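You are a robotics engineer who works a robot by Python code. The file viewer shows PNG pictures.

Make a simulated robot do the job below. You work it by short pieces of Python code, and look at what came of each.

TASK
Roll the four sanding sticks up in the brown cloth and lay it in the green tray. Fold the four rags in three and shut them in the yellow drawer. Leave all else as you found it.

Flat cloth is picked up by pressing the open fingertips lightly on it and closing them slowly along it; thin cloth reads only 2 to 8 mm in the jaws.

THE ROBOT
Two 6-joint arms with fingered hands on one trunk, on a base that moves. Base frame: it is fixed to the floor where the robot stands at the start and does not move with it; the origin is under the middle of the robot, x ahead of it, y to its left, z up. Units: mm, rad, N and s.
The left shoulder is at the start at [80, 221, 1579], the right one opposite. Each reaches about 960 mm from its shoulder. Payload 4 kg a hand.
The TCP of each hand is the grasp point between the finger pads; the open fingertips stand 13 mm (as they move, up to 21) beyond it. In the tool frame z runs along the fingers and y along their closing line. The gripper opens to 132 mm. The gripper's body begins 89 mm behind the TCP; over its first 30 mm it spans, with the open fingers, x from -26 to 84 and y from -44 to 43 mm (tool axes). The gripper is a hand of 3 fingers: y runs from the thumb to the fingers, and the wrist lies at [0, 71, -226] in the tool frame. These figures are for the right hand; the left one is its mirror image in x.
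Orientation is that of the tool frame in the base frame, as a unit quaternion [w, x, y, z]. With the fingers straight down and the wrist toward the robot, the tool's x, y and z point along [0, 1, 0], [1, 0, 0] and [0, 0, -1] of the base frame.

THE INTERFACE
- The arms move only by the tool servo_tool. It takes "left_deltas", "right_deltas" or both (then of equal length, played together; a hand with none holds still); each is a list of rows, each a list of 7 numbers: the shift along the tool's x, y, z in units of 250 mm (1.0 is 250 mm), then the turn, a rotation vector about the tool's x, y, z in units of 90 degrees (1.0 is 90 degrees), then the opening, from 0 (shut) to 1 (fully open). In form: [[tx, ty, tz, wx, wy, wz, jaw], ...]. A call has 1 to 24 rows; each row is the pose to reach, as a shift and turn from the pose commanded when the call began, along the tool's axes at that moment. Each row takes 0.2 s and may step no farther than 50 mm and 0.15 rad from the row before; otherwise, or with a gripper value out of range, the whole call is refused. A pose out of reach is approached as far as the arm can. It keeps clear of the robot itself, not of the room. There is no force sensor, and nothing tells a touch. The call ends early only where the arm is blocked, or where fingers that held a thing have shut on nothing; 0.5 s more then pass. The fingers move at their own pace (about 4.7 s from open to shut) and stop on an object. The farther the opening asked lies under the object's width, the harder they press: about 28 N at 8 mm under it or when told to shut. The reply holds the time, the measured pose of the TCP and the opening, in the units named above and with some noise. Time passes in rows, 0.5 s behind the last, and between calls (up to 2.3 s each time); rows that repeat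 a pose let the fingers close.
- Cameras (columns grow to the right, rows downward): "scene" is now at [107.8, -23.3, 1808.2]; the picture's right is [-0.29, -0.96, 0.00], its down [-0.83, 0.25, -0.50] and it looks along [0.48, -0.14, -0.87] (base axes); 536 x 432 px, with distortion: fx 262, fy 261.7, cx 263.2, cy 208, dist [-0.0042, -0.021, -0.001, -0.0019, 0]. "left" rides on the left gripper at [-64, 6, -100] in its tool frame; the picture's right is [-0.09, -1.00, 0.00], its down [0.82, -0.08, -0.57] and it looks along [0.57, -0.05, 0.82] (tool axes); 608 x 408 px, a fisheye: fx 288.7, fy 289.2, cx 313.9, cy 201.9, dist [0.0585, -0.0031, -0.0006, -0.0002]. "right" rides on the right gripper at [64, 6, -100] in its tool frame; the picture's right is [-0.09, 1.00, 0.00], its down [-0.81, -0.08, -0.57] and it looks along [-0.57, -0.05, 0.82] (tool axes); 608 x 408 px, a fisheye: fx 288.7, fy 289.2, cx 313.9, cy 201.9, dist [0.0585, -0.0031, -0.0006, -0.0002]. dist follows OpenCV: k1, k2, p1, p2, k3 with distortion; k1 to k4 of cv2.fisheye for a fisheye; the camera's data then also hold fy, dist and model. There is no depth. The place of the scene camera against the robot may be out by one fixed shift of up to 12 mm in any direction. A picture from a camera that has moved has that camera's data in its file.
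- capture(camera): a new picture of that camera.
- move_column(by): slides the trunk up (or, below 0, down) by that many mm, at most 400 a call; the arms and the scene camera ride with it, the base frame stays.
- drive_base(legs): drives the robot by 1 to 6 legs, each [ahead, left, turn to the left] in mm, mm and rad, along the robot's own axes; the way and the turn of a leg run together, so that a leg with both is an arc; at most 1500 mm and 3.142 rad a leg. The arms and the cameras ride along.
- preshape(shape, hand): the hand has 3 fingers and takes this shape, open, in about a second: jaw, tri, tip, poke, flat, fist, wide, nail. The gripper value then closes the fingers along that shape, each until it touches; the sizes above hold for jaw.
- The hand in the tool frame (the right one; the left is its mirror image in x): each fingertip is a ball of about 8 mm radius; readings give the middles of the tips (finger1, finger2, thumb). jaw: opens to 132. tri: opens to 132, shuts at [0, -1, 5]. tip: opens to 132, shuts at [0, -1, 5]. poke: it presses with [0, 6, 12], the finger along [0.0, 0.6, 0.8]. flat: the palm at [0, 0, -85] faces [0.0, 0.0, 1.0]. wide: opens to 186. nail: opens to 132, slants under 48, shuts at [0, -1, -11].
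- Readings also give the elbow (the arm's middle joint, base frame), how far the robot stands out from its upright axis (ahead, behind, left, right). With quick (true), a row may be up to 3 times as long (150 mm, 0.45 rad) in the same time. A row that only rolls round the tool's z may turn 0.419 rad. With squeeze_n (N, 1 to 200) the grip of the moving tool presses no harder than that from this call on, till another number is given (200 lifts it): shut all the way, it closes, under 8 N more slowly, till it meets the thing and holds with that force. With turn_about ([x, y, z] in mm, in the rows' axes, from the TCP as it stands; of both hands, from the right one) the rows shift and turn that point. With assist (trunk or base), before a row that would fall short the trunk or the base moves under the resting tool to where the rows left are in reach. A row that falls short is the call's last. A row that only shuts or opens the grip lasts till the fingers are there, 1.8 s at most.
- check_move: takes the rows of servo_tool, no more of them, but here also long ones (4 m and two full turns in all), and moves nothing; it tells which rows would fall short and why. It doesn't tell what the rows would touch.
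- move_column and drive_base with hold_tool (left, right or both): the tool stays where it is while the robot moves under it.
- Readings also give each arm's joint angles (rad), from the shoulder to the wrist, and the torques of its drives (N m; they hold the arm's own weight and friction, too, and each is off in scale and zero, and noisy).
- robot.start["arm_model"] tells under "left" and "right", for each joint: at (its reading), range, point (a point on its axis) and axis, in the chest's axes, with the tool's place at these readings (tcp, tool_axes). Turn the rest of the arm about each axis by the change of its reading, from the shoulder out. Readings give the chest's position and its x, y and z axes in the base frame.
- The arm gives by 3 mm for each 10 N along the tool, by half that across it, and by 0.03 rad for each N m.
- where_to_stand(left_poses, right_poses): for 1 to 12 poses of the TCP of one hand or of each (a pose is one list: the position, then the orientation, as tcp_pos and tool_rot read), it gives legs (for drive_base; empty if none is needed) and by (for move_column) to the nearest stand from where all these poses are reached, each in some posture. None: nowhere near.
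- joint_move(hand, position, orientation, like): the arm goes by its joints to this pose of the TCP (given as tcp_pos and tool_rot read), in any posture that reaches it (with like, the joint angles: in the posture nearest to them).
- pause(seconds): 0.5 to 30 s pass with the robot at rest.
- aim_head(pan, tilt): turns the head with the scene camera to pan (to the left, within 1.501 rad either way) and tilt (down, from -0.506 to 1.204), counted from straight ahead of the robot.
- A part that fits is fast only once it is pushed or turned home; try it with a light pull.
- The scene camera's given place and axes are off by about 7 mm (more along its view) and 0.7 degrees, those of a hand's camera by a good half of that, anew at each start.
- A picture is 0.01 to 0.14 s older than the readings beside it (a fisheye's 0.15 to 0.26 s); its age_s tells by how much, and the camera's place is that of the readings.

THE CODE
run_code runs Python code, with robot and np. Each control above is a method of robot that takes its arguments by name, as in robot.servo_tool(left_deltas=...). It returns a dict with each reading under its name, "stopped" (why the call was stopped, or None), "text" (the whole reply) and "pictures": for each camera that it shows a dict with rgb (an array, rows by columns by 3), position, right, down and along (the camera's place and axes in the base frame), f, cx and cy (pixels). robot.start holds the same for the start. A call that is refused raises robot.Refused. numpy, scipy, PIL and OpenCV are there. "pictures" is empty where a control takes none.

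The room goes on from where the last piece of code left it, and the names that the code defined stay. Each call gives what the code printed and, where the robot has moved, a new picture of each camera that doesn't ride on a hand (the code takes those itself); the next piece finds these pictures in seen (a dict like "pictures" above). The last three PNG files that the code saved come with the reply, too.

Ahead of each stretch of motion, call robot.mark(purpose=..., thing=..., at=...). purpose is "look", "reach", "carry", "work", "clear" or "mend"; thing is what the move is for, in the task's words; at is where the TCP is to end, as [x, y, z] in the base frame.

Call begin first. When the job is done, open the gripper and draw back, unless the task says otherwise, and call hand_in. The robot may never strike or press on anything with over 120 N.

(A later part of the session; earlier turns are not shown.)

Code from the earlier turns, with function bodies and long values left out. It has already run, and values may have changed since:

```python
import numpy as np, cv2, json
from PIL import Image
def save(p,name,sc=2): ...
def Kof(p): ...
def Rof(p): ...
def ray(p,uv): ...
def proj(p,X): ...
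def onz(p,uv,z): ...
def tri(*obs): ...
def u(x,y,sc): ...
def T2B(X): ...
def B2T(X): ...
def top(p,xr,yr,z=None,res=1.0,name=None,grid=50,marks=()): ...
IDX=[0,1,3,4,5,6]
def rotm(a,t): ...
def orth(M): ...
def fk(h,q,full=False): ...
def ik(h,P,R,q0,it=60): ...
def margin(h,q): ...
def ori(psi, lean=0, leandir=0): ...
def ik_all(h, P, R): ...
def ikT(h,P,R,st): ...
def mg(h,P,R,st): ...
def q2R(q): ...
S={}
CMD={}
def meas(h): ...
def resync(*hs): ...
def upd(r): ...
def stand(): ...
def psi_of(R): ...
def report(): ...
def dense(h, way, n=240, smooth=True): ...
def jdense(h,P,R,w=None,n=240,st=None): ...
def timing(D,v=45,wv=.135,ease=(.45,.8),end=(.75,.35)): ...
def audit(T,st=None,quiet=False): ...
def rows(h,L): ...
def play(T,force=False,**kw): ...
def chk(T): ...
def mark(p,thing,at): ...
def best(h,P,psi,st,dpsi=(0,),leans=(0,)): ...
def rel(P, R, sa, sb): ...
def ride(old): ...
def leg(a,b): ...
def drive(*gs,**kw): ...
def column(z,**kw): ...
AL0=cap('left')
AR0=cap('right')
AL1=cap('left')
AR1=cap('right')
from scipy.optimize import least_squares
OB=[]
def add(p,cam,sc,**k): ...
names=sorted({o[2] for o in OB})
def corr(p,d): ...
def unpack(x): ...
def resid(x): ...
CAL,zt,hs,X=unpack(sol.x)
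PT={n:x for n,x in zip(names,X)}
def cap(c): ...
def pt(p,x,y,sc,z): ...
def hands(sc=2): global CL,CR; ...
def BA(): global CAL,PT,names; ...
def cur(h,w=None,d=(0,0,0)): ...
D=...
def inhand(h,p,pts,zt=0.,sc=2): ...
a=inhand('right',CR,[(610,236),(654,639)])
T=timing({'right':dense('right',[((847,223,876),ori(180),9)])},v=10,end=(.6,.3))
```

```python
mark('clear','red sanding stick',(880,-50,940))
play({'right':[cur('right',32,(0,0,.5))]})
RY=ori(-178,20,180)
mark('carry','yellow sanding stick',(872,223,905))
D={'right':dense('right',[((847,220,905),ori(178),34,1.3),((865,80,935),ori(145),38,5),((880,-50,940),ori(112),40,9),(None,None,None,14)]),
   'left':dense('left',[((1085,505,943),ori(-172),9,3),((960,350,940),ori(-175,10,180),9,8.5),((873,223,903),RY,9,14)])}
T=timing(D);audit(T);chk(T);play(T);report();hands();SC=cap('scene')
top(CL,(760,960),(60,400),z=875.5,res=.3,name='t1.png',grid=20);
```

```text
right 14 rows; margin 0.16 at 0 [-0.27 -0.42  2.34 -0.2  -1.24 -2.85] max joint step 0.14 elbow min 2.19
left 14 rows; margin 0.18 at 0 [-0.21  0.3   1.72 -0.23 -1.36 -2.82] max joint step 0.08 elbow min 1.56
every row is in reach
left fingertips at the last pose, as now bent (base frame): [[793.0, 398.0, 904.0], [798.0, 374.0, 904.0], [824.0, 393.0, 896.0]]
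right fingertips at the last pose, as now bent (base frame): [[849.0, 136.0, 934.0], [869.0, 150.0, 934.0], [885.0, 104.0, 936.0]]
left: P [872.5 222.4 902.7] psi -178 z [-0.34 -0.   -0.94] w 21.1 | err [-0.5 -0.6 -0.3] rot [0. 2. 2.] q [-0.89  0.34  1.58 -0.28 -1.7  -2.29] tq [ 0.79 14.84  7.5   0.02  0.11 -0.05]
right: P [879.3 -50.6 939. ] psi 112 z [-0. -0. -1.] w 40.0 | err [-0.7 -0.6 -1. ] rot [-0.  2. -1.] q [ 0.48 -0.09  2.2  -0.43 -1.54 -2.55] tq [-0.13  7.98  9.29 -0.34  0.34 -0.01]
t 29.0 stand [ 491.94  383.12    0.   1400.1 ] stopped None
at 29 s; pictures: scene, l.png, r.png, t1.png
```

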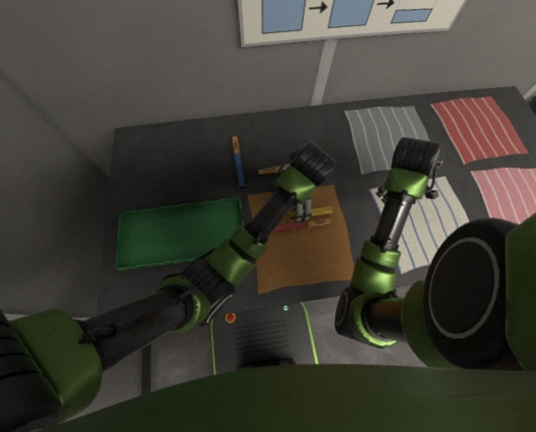

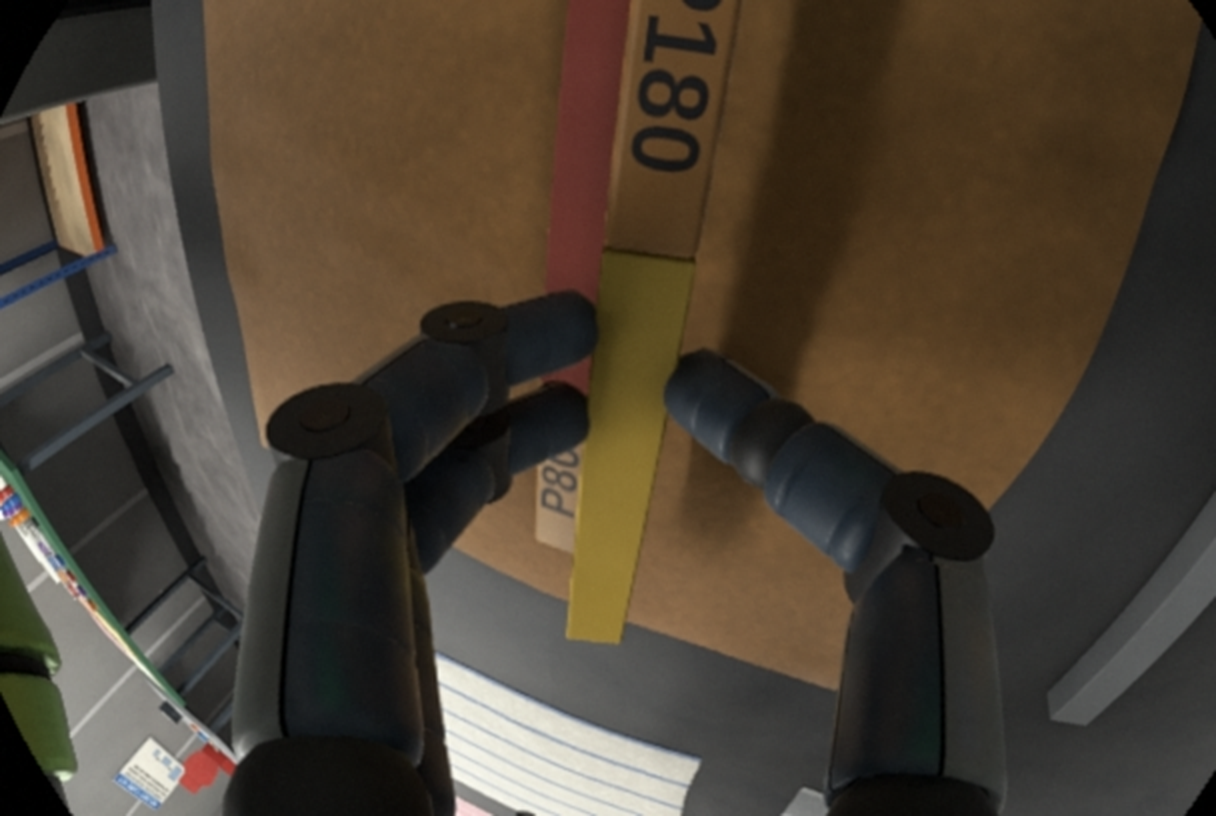

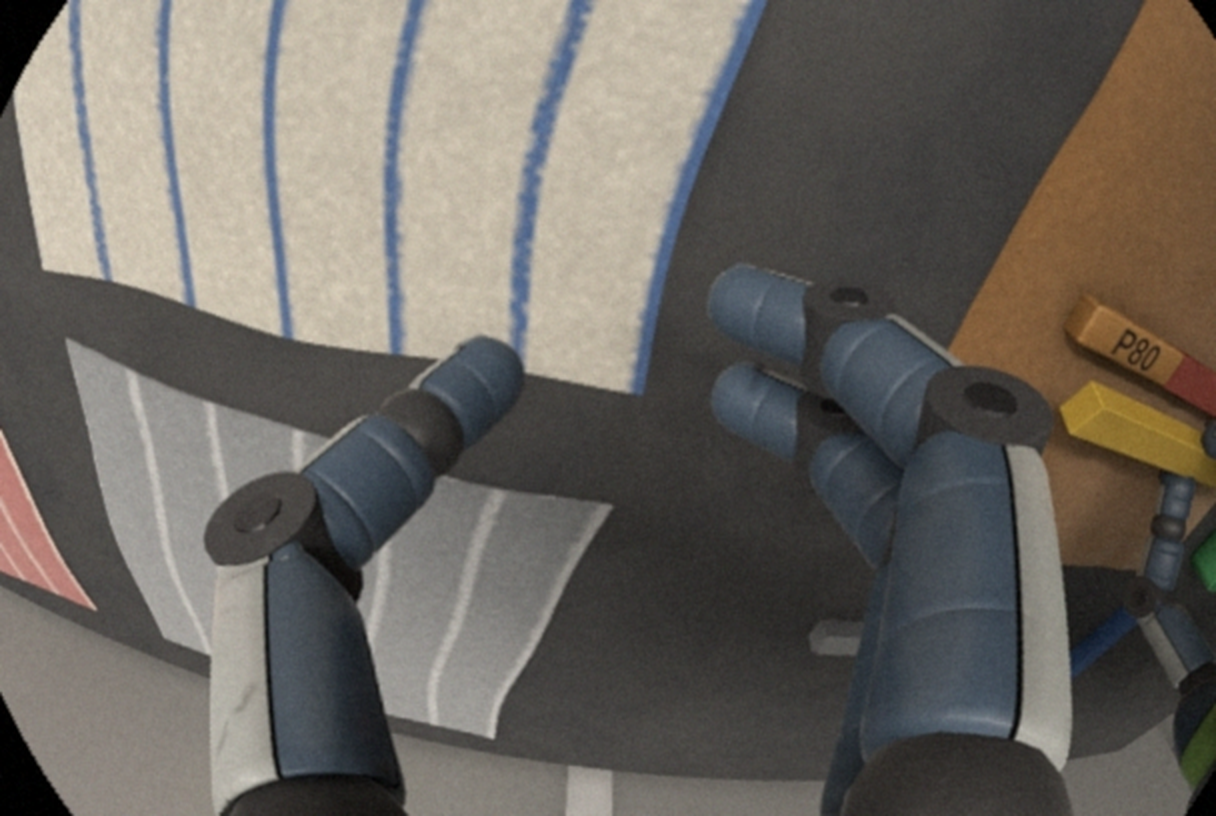

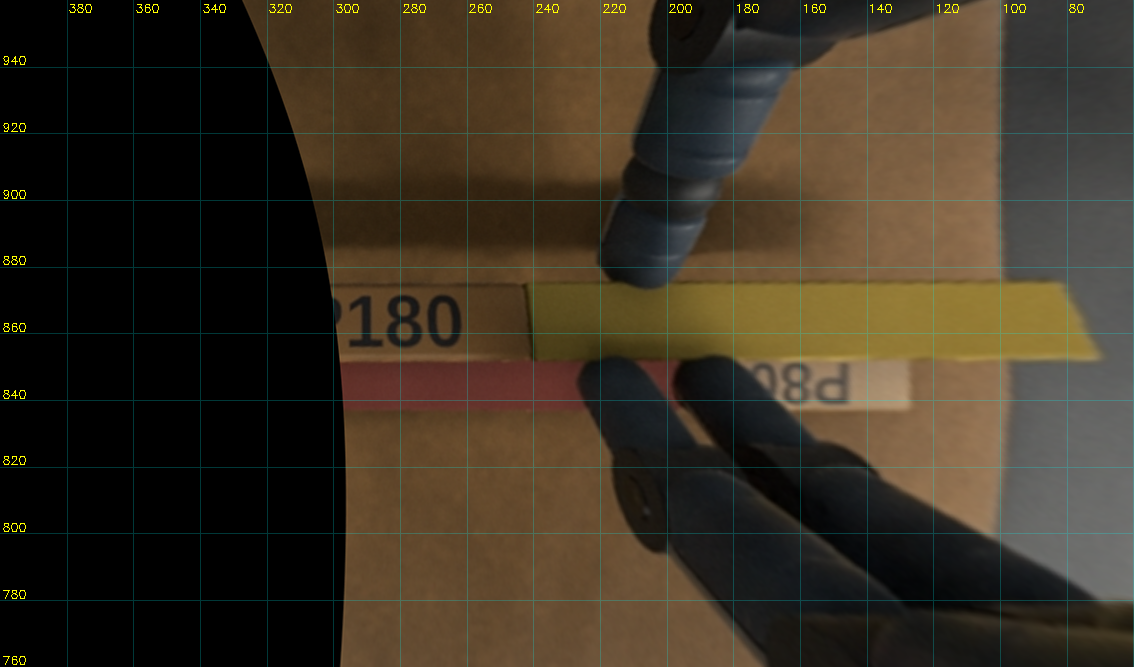

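```python
mark('carry','yellow sanding stick',(870,222,882))
T=timing({'left':dense('left',[((870.3,222,882),RY,9)])},v=10,end=(.6,.3));T['left']+=[T['left'][-1][:2]+(31,)]
play(T)
mark('reach','grey sanding stick',(1050,217,875))
T=timing({'left':dense('left',[((876,222,910),RY,34,1.3),((965,220,930),ori(-177,8,180),40,4),((1046,217,905),ori(-177),40,6.5),((1050,217,875),ori(-177),38,8.2)])},v=40,end=(.7,.4,.2))
play(T);report();hands();SC=cap('scene')
top(SC,(760,1120),(60,400),z=875.5,res=.4,name='t1.png',grid=20);
```

```text
left: P [1049.4  216.9  875.2] psi -177 z [-0.  0. -1.] w 37.2 | err [-0.6 -0.1  0.2] rot [ 3.  3. -0.] q [-0.77  0.53  1.17 -0.52 -1.23 -2.27] tq [-0.36 17.67  6.94 -0.19  0.44  0.06]
right: P [879.2 -50.5 939.1] psi 112 z [-0. -0. -1.] w 40.0 | err [-0.8 -0.5 -0.9] rot [-0.  2. -1.] q [ 0.48 -0.09  2.2  -0.43 -1.54 -2.55] tq [ 0.2   8.6   8.64 -0.38  0.41 -0.06]
t 33.4 stand [ 492.43  383.02    0.   1400.1 ] stopped None
at 33 s; pictures: scene, l.png, r.png, t1.png
```

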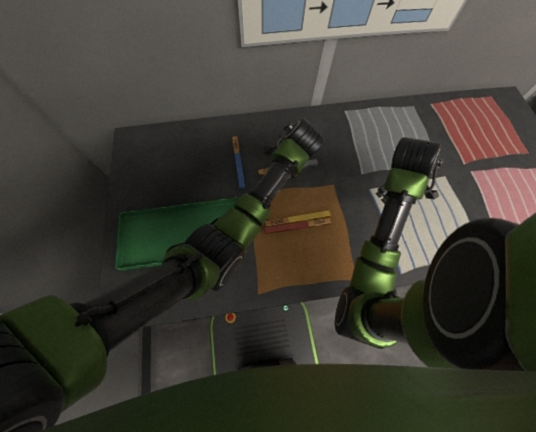

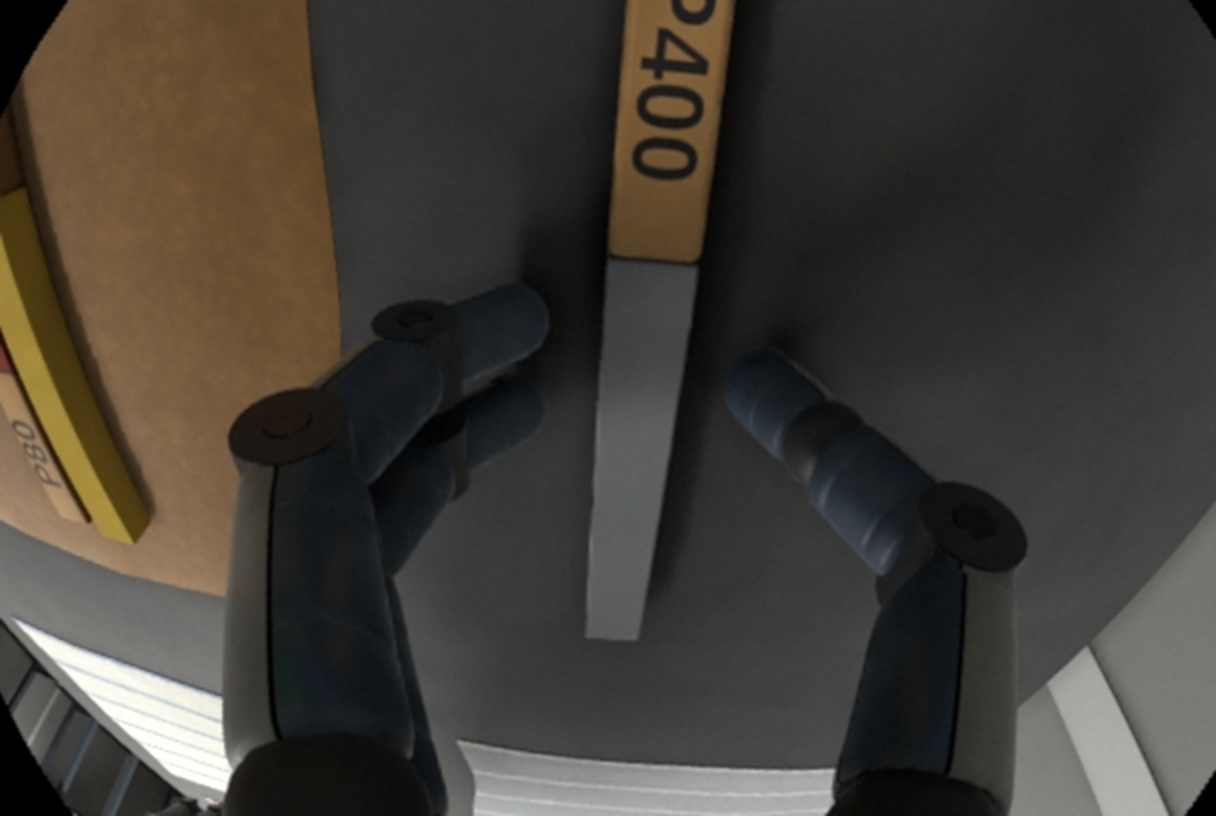

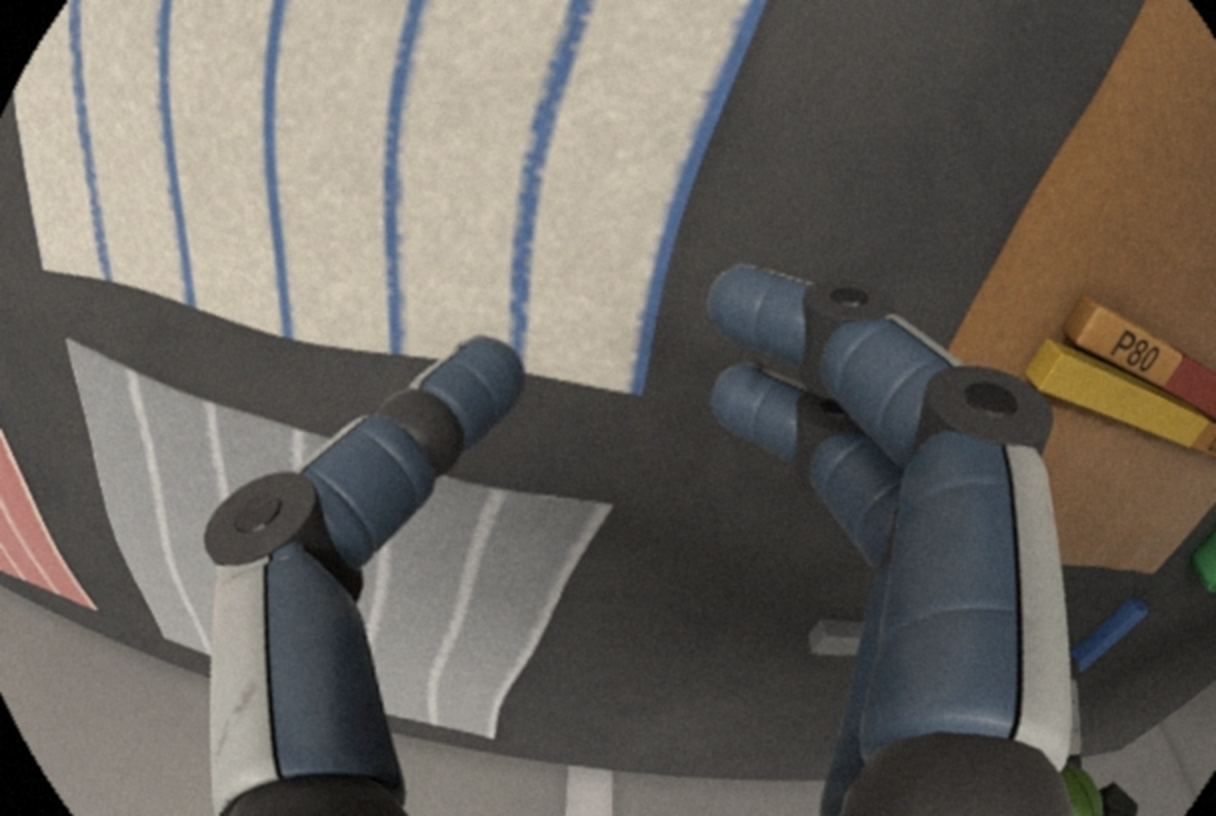

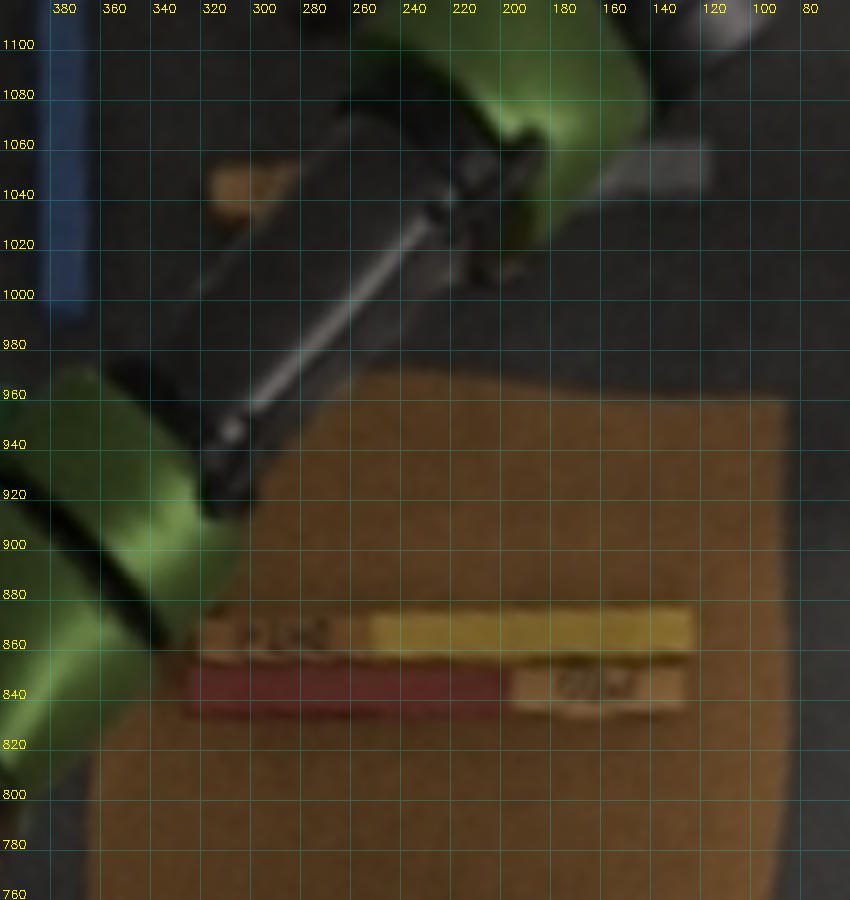

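```python
play({'left':[cur('left',30,(0,0,-.7)),cur('left',9,(0,0,-.7))]},squeeze_n=15)
mark('carry','grey sanding stick',(847,224,900))
T=timing({'left':dense('left',[((1044,217,903),ori(-177),9,1.3),((950,221,922),ori(-179),9,3.5),((856,224,912),ori(-180),9,5.7),((847.5,224,900),ori(-180),9,6.5)])},v=40,end=(.7,.4,.2))
play(T);report();CL=cap('left');save(CL,'l.png');print(S['left_fingertips'])
top(CL,(760,960),(60,400),z=875.5,res=.3,name='t1.png',grid=20);
```

```text
left: P [847.6 223.8 899.8] psi 180 z [ 0. -0. -1.] w 21.3 | err [ 0.1 -0.2 -0.2] rot [-2. -4. -2.] q [-1.08  0.17  1.78 -0.6  -1.56 -2.18] tq [ 0.71 11.74  7.13 -0.25  0.47  0.06]
right: P [879.4 -50.6 939. ] psi 112 z [-0. -0. -1.] w 40.0 | err [-0.6 -0.6 -1. ] rot [-0.  2. -1.] q [ 0.48 -0.09  2.2  -0.43 -1.54 -2.55] tq [ 0.47  8.18  9.46 -0.38  0.34 -0.02]
t 36.9 stand [ 491.66  383.28    0.   1400.1 ] stopped None
[[-12.2, 15.9, 4.0], [13.1, 16.0, 4.7], [-0.6, -14.6, 2.2]]
at 37 s; pictures: scene, l.png, t1.png
```

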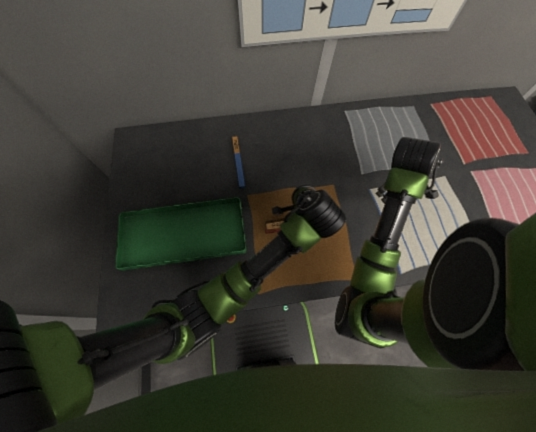

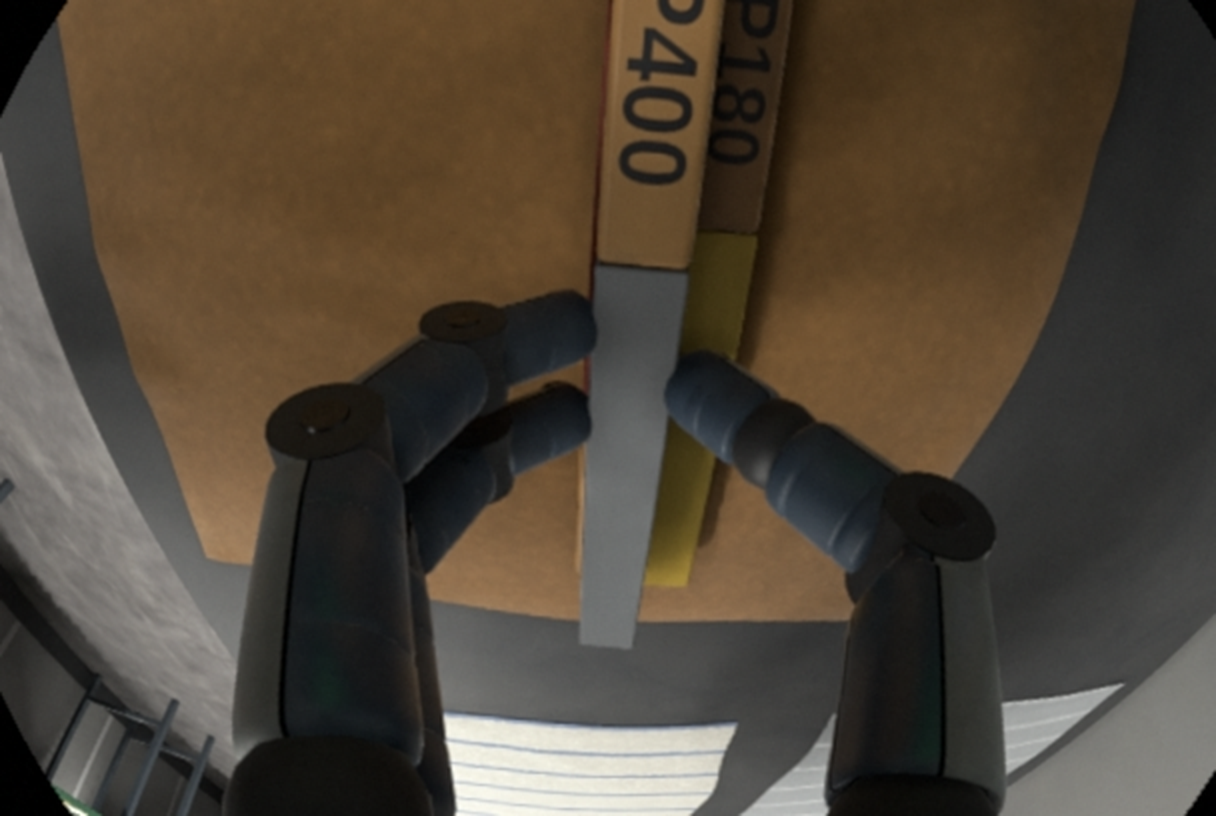

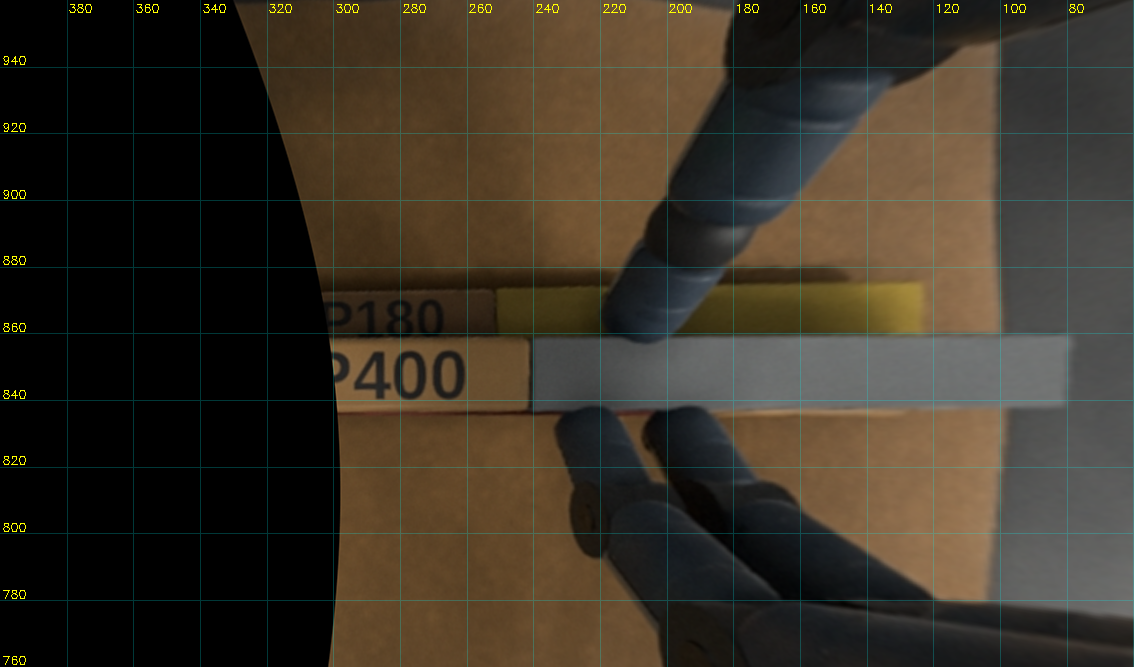

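```python
mark('carry','grey sanding stick',(846,225,889))
T=timing({'left':dense('left',[((846.3,225,889),ori(180),9)])},v=7,end=(.6,.3));T['left']+=[T['left'][-1][:2]+(31,)]
play(T);report()
mark('reach','blue sanding stick',(1100,376,875))
T=timing({'left':dense('left',[((850,227,917),ori(-178),34,1.3),((975,305,930),ori(-135),40,6.5),((1095,374,903),ori(-91),40,12),((1100,376,874.5),ori(-90),38,14)])},v=42,end=(.7,.4,.2));audit(T)
play(T);report();CL=cap('left');save(CL,'l.png');SC=cap('scene')
top(SC,(760,1120),(60,400),z=888.5,res=.4,name='t1.png',grid=20);
```

```text
left: P [845.9 224.8 888.7] psi 180 z [ 0. -0. -1.] w 31.2 | err [-0.4 -0.2 -0.3] rot [-2. -1. -2.] q [-1.08  0.15  1.76 -0.6  -1.54 -2.16] tq [ 0.5  11.65  6.78 -0.31  0.43  0.01]
right: P [879.2 -50.6 939.1] psi 112 z [-0. -0. -1.] w 40.0 | err [-0.8 -0.6 -0.9] rot [-0.  2. -1.] q [ 0.48 -0.09  2.2  -0.43 -1.54 -2.55] tq [ 0.06  8.06  8.74 -0.35  0.39  0.  ]
t 39.1 stand [ 491.37  383.34    0.   1400.1 ] stopped None
left 16 rows; margin 0.05 at 12 [-0.53  0.64  1.06 -0.68 -1.96 -1.31] max joint step 0.12 elbow min 0.88
left: P [1099.9  375.4  874.6] psi -90 z [ 0.  0. -1.] w 39.5 | err [-0.1 -0.6  0.1] rot [ 0.  0. -1.] q [-0.52  0.68  0.92 -0.63 -1.91 -1.17] tq [ 0.92 19.17  6.15 -0.26 -0.01  0.08]
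right: P [879.2 -50.6 939. ] psi 112 z [-0. -0. -1.] w 40.0 | err [-0.8 -0.6 -1. ] rot [-0.  2. -1.] q [ 0.48 -0.09  2.2  -0.43 -1.54 -2.55] tq [ 0.15  8.34  8.94 -0.33  0.42 -0.07]
t 42.9 stand [ 492.7   383.38    0.   1400.1 ] stopped None
at 43 s; pictures: scene, l.png, t1.png
```

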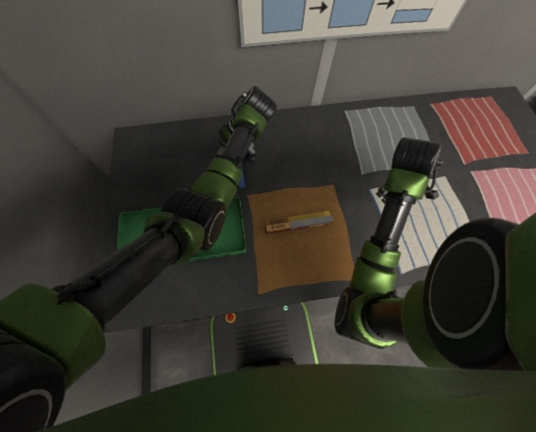

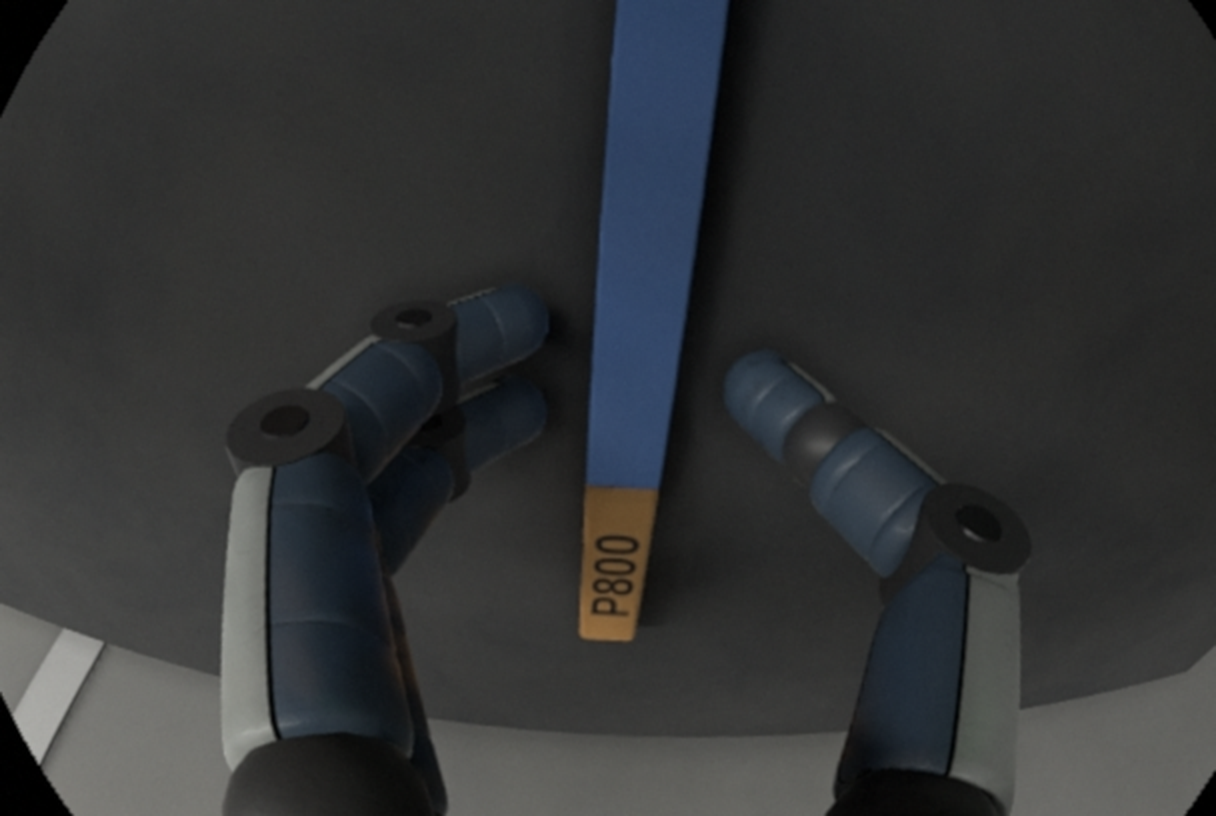

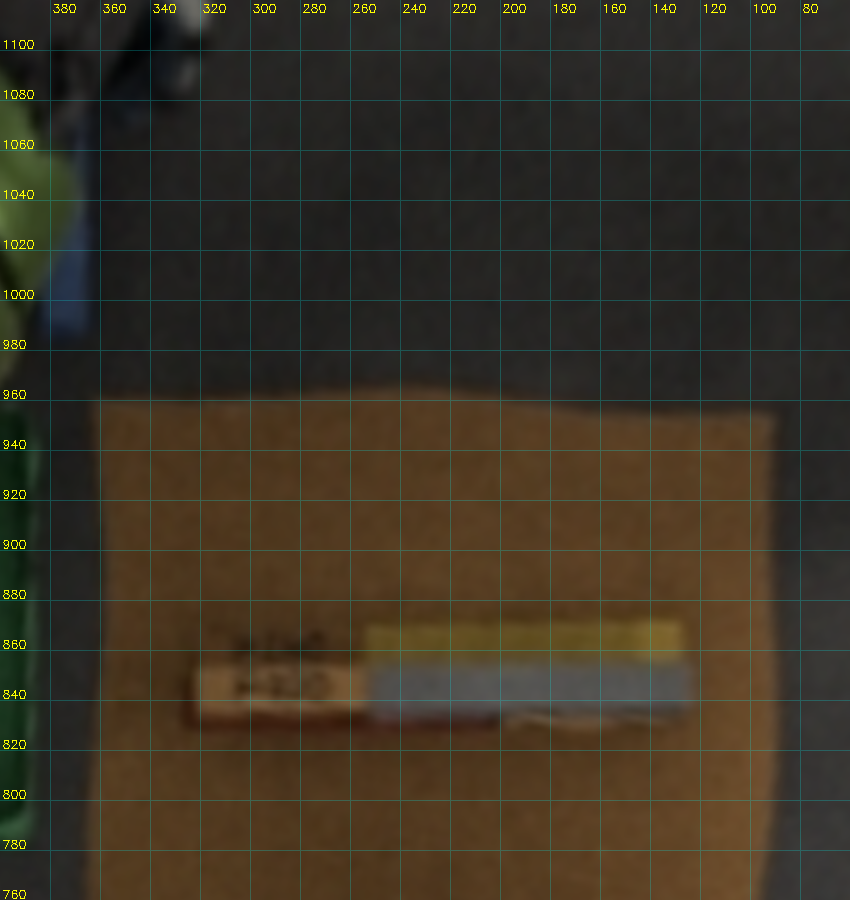

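```python
play({'left':[cur('left',30),cur('left',9)]},squeeze_n=15)
mark('carry','blue sanding stick',(872,223,912))
RB=ori(-180,20,180)
T=timing({'left':dense('left',[((1092,373,900),ori(-93),9,1.2),((985,300,932),ori(-140,8,180),9,7),((882,227,926),ori(-178,19,180),9,12),((872,223,910),RB,9,13.2)])},v=40,end=(.7,.4,.2));audit(T)
play(T);report();CL=cap('left');save(CL,'l.png');print(S['left_fingertips'])
top(CL,(760,960),(60,400),z=888.5,res=.3,name='t1.png',grid=20);
```

```text
left 15 rows; margin 0.06 at 1 [-0.54  0.63  1.09 -0.68 -1.95 -1.35] max joint step 0.13 elbow min 0.98
left: P [871.9 223.5 909.8] psi -180 z [-0.35 -0.   -0.94] w 22.9 | err [-0.1  0.5 -0.2] rot [-0.  4.  3.] q [-0.89  0.34  1.6  -0.27 -1.71 -2.32] tq [ 0.65 14.74  6.83  0.05  0.27  0.06]
right: P [879.4 -50.5 939.1] psi 112 z [-0. -0. -1.] w 40.0 | err [-0.6 -0.5 -0.9] rot [-0.  2. -1.] q [ 0.48 -0.09  2.2  -0.43 -1.54 -2.55] tq [ 0.17  7.78  8.75 -0.39  0.4  -0.08]
t 47.9 stand [ 492.06  383.2     0.   1400.1 ] stopped None
[[-11.9, 15.9, 3.8], [12.4, 16.6, 3.6], [0.0, -15.5, 1.1]]
at 48 s; pictures: scene, l.png, t1.png
```

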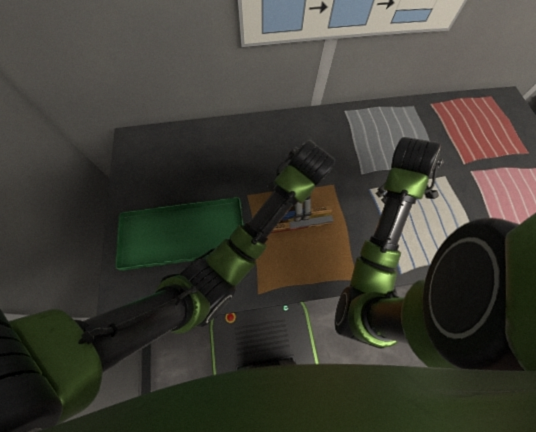

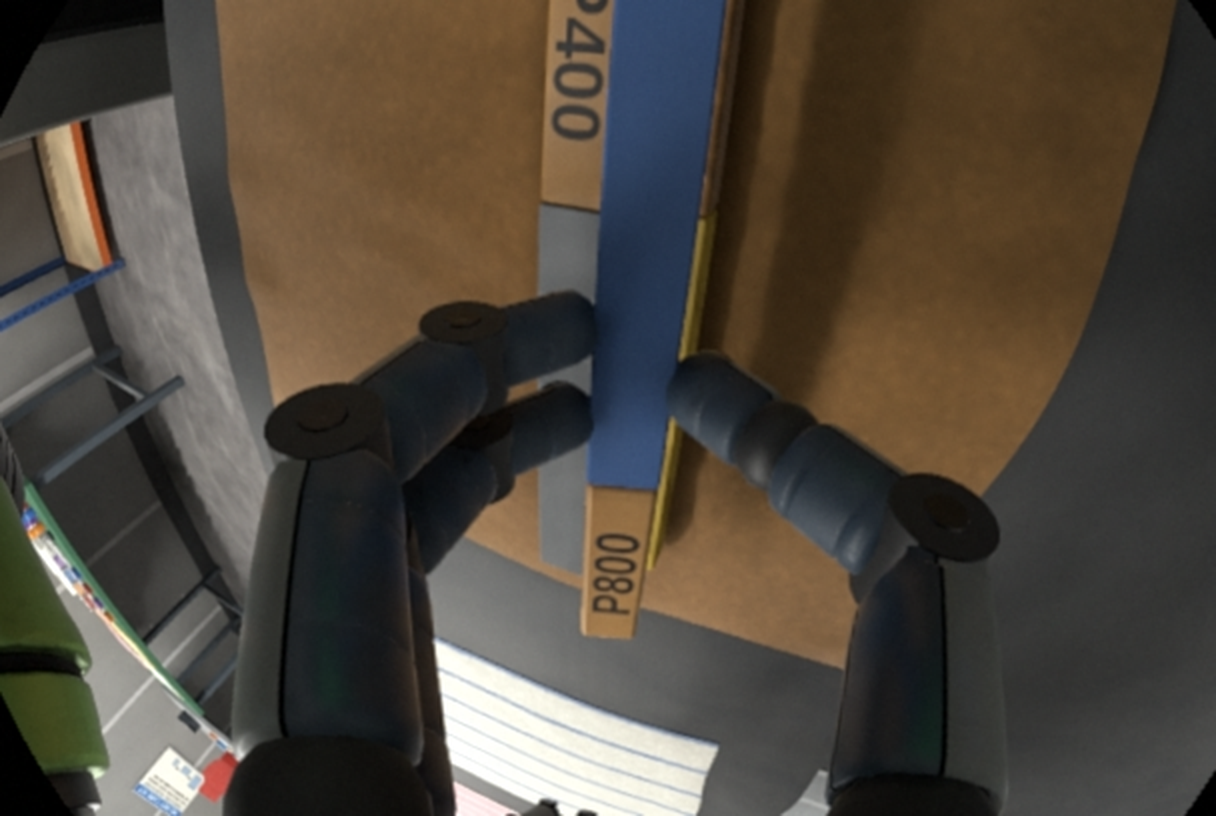

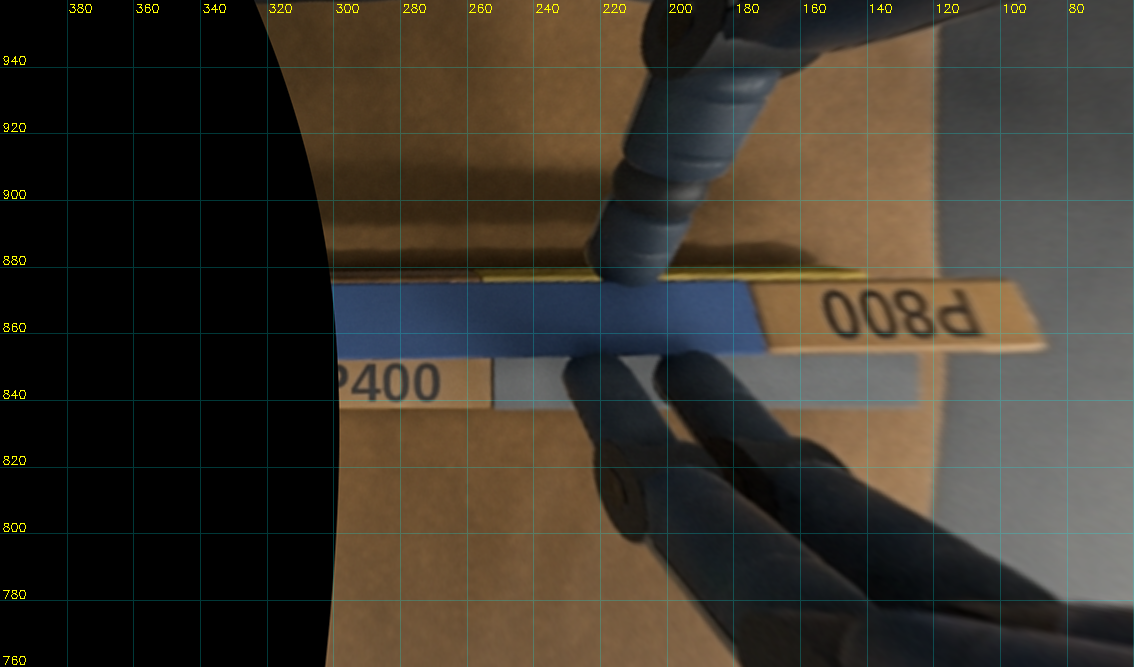

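```python
mark('carry','blue sanding stick',(869,224,894))
RB=ori(-180.7,20,180)
T=timing({'left':dense('left',[((868.8,224,894.3),RB,9)])},v=8,end=(.6,.3));T['left']+=[T['left'][-1][:2]+(31,)]
play(T)
SB=(335,224,0,1480)
for nm,P,R in(('pinch',(950,85,875),ori(180)),('flap end',(835,85,905),ori(180,45,0)),('s0',(860,65,880),ori(180,35,180)),('s1',(700,65,880),ori(180,35,0)),('s2',(720,65,880),ori(180,35,180))):
  for st in(SB,(335,224,0,1420),(300,224,0,1420),(380,224,0,1480)):
    q=ikT('left',np.array(P)+[0,224,0],R,st);print(nm,st,None if q is None else (round(margin('left',q),2),q[IDX]))
mark('clear','blue sanding stick',(900,290,935))
T=timing({'left':dense('left',[((875,226,922),RB,33,1.3),((905,290,935),ori(-176,8,180),36,3.5)])},v=35)
play(T);report();hands();SC=cap('scene')
top(SC,(640,1020),(40,400),z=861.5,res=.35,name='t1.png',grid=20);
```

```text
pinch (335, 224, 0, 1480) (np.float64(0.22), array([-0.29,  0.29,  1.3 , -0.23, -0.92, -2.78]))
pinch (335, 224, 0, 1420) (np.float64(0.18), array([-0.29,  0.29,  1.47, -0.2 , -1.1 , -2.83]))
pinch (300, 224, 0, 1420) (np.float64(0.17), array([-0.27,  0.39,  1.33, -0.2 , -1.05, -2.84]))
pinch (380, 224, 0, 1480) (np.float64(0.24), array([-0.31,  0.17,  1.46, -0.24, -0.97, -2.76]))
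flap end (335, 224, 0, 1480) (np.float64(0.85), array([-0.57, -0.31,  1.7 , -1.68, -0.57, -1.39]))
flap end (335, 224, 0, 1420) (np.float64(0.66), array([-0.57, -0.34,  1.9 , -1.41, -0.57, -1.7 ]))
flap end (300, 224, 0, 1420) (np.float64(0.73), array([-0.5 , -0.26,  1.84, -1.37, -0.51, -1.76]))
flap end (380, 224, 0, 1480) (np.float64(0.75), array([-0.68, -0.4 ,  1.77, -1.68, -0.68, -1.36]))
s0 (335, 224, 0, 1480) (np.float64(0.16), array([-0.29,  0.47,  1.04, -0.03, -1.43, -2.85]))
s0 (335, 224, 0, 1420) (np.float64(0.15), array([-0.29,  0.45,  1.24, -0.03, -1.61, -2.85]))
s0 (300, 224, 0, 1420) (np.float64(0.14), array([-0.28,  0.56,  1.06, -0.02, -1.54, -2.87]))
s0 (380, 224, 0, 1480) (np.float64(0.18), array([-0.32,  0.33,  1.26, -0.03, -1.5 , -2.82]))
s1 (335, 224, 0, 1480) (np.float64(0.67), array([-1.  , -0.49,  1.85, -1.39, -0.97, -1.5 ]))
s1 (335, 224, 0, 1420) (np.float64(0.52), array([-1.  , -0.52,  2.05, -1.28, -1.01, -1.69]))
s1 (300, 224, 0, 1420) (np.float64(0.55), array([-0.86, -0.47,  2.02, -1.24, -0.88, -1.77]))
s1 (380, 224, 0, 1480) (np.float64(0.62), array([-1.23, -0.54,  1.88, -1.37, -1.18, -1.43]))
s2 (335, 224, 0, 1480) (np.float64(0.25), array([-0.39,  0.08,  1.59, -0.03, -1.59, -2.75]))
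s2 (335, 224, 0, 1420) (np.float64(0.24), array([-0.39,  0.09,  1.75, -0.03, -1.76, -2.76]))
s2 (300, 224, 0, 1420) (np.float64(0.22), array([-0.36,  0.17,  1.64, -0.03, -1.74, -2.79]))
s2 (380, 224, 0, 1480) (np.float64(0.3), array([-0.44, -0.03,  1.72, -0.04, -1.61, -2.71]))
left: P [904.5 290.4 934.7] psi -176 z [-0.14 -0.01 -0.99] w 36.1 | err [-0.5  0.4 -0.3] rot [-5.  3.  0.] q [-0.82  0.21  1.85 -0.43 -1.68 -2.38] tq [ 0.51 12.19  7.09 -0.26  0.37 -0.04]
right: P [879.3 -50.7 939. ] psi 112 z [-0. -0. -1.] w 40.0 | err [-0.7 -0.7 -1. ] rot [-0.  2. -1.] q [ 0.48 -0.09  2.2  -0.43 -1.54 -2.55] tq [-0.09  7.91  9.42 -0.38  0.33 -0.04]
t 51.3 stand [ 491.88  383.34    0.   1400.1 ] stopped None
at 51 s; pictures: scene, l.png, r.png, t1.png
```

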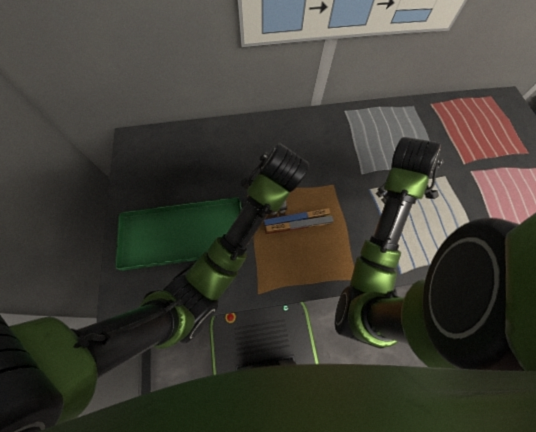

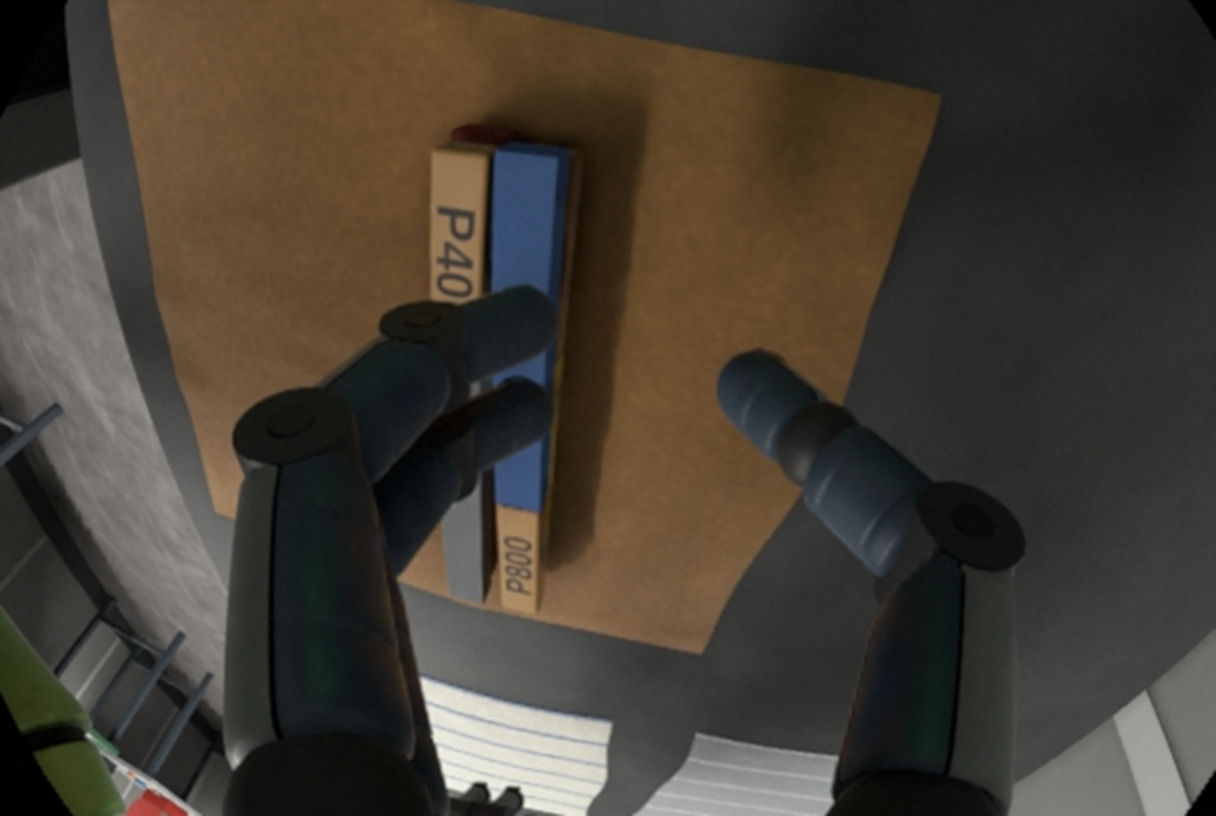

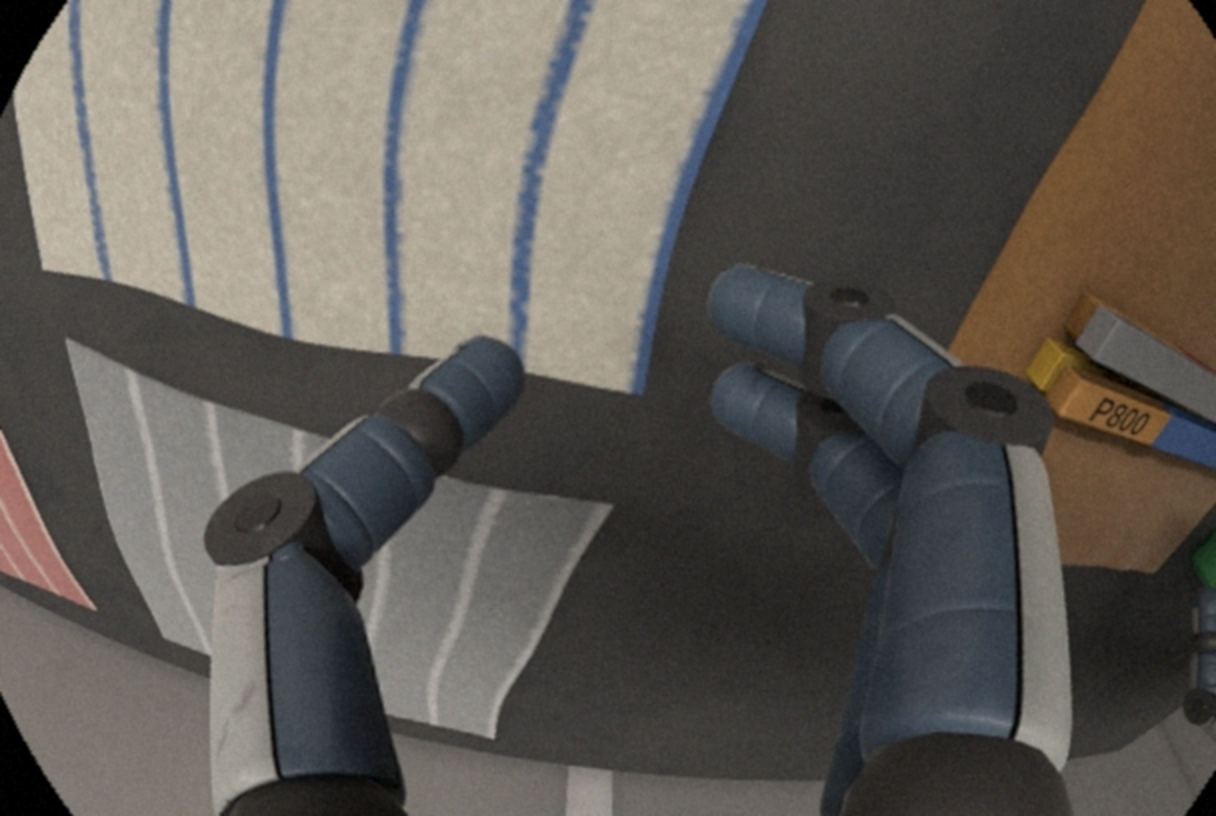

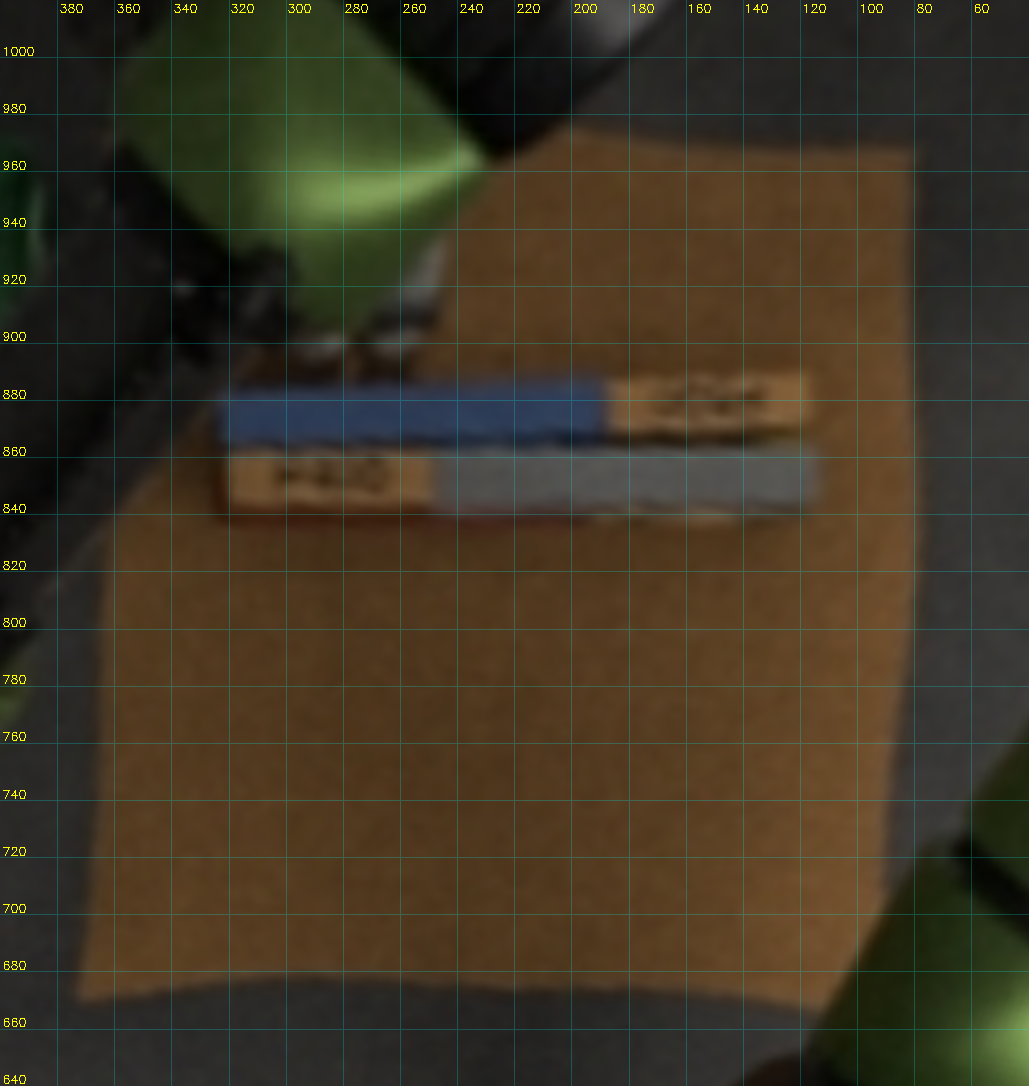

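```python
mark('reach','brown cloth',(905,290,935))
drive((340,224,0,1400),hold_tool='both')
D={'left':dense('left',[((935,306,912),ori(-180),26,5),((946,309,892),ori(-180),26,10)]),'right':dense('right',[((920,70,930),ori(150),30,5),((941,135,905),ori(178),26,9),((942,139,892),ori(180),26,10)])}
T=timing(D,v=40,end=(.7,.4,.2));audit(T);chk(T)
mark('reach','brown cloth',(946,309,892))
play(T);report();hands()
a=top(CL,(860,1020),(180,400),z=861.5,res=.25,grid=10);b=top(CR,(860,1020),(40,260),z=861.5,res=.25,grid=10);Image.fromarray(np.hstack([a,b])).save('t1.png')
```

```text
left: P [904.9 288.2 934.6] psi -176 z [-0.14 -0.01 -0.99] w 36.1 | err [0. 0. 0.] rot [0. 0. 0.] q [-0.34  0.31  1.72 -0.22 -1.5  -2.77] tq [ 0.24 14.03  7.35 -0.03  0.35  0.01]
right: P [879.4 -52.1 938.7] psi 112 z [-0. -0. -1.] w 40.0 | err [0. 0. 0.] rot [0. 0. 0.] q [-0.03  0.2   1.85 -0.66 -1.73 -2.14] tq [ 0.48 13.35  9.4  -0.54  0.3  -0.03]
t 56.4 stand [ 341.5   223.03    0.   1400.1 ] stopped None
left 12 rows; margin 0.15 at 7 [-0.29  0.27  1.64 -0.2  -1.24 -2.85] max joint step 0.04 elbow min 1.60
right 12 rows; margin 0.16 at 11 [-0.29  0.27  1.61 -0.2  -1.21 -2.84] max joint step 0.09 elbow min 1.61
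every row is in reach
left fingertips at the last pose, as now bent (base frame): [[840.0, 495.0, 887.0], [843.0, 471.0, 887.0], [893.0, 493.0, 888.0]]
right fingertips at the last pose, as now bent (base frame): [[872.0, 304.0, 887.0], [867.0, 327.0, 887.0], [925.0, 327.0, 888.0]]
left: P [945.7 308.2 892.1] psi 180 z [ 0. -0. -1.] w 25.7 | err [-0.3 -0.8  0.1] rot [-3. -3. -3.] q [-0.29  0.27  1.62 -0.19 -1.21 -2.85] tq [-0.11 14.62  7.67 -0.09  0.5   0.04]
right: P [941.8 139.7 892. ] psi 180 z [-0.  0. -1.] w 26.5 | err [-0.2  0.7  0. ] rot [ 3.  3. -3.] q [-0.29  0.26  1.63 -0.2  -1.22 -2.84] tq [ 0.14 15.33  9.58 -0.17  0.41 -0.07]
t 59.9 stand [ 341.38  223.46    0.   1400.1 ] stopped None
at 60 s; pictures: scene, l.png, r.png, t1.png
```

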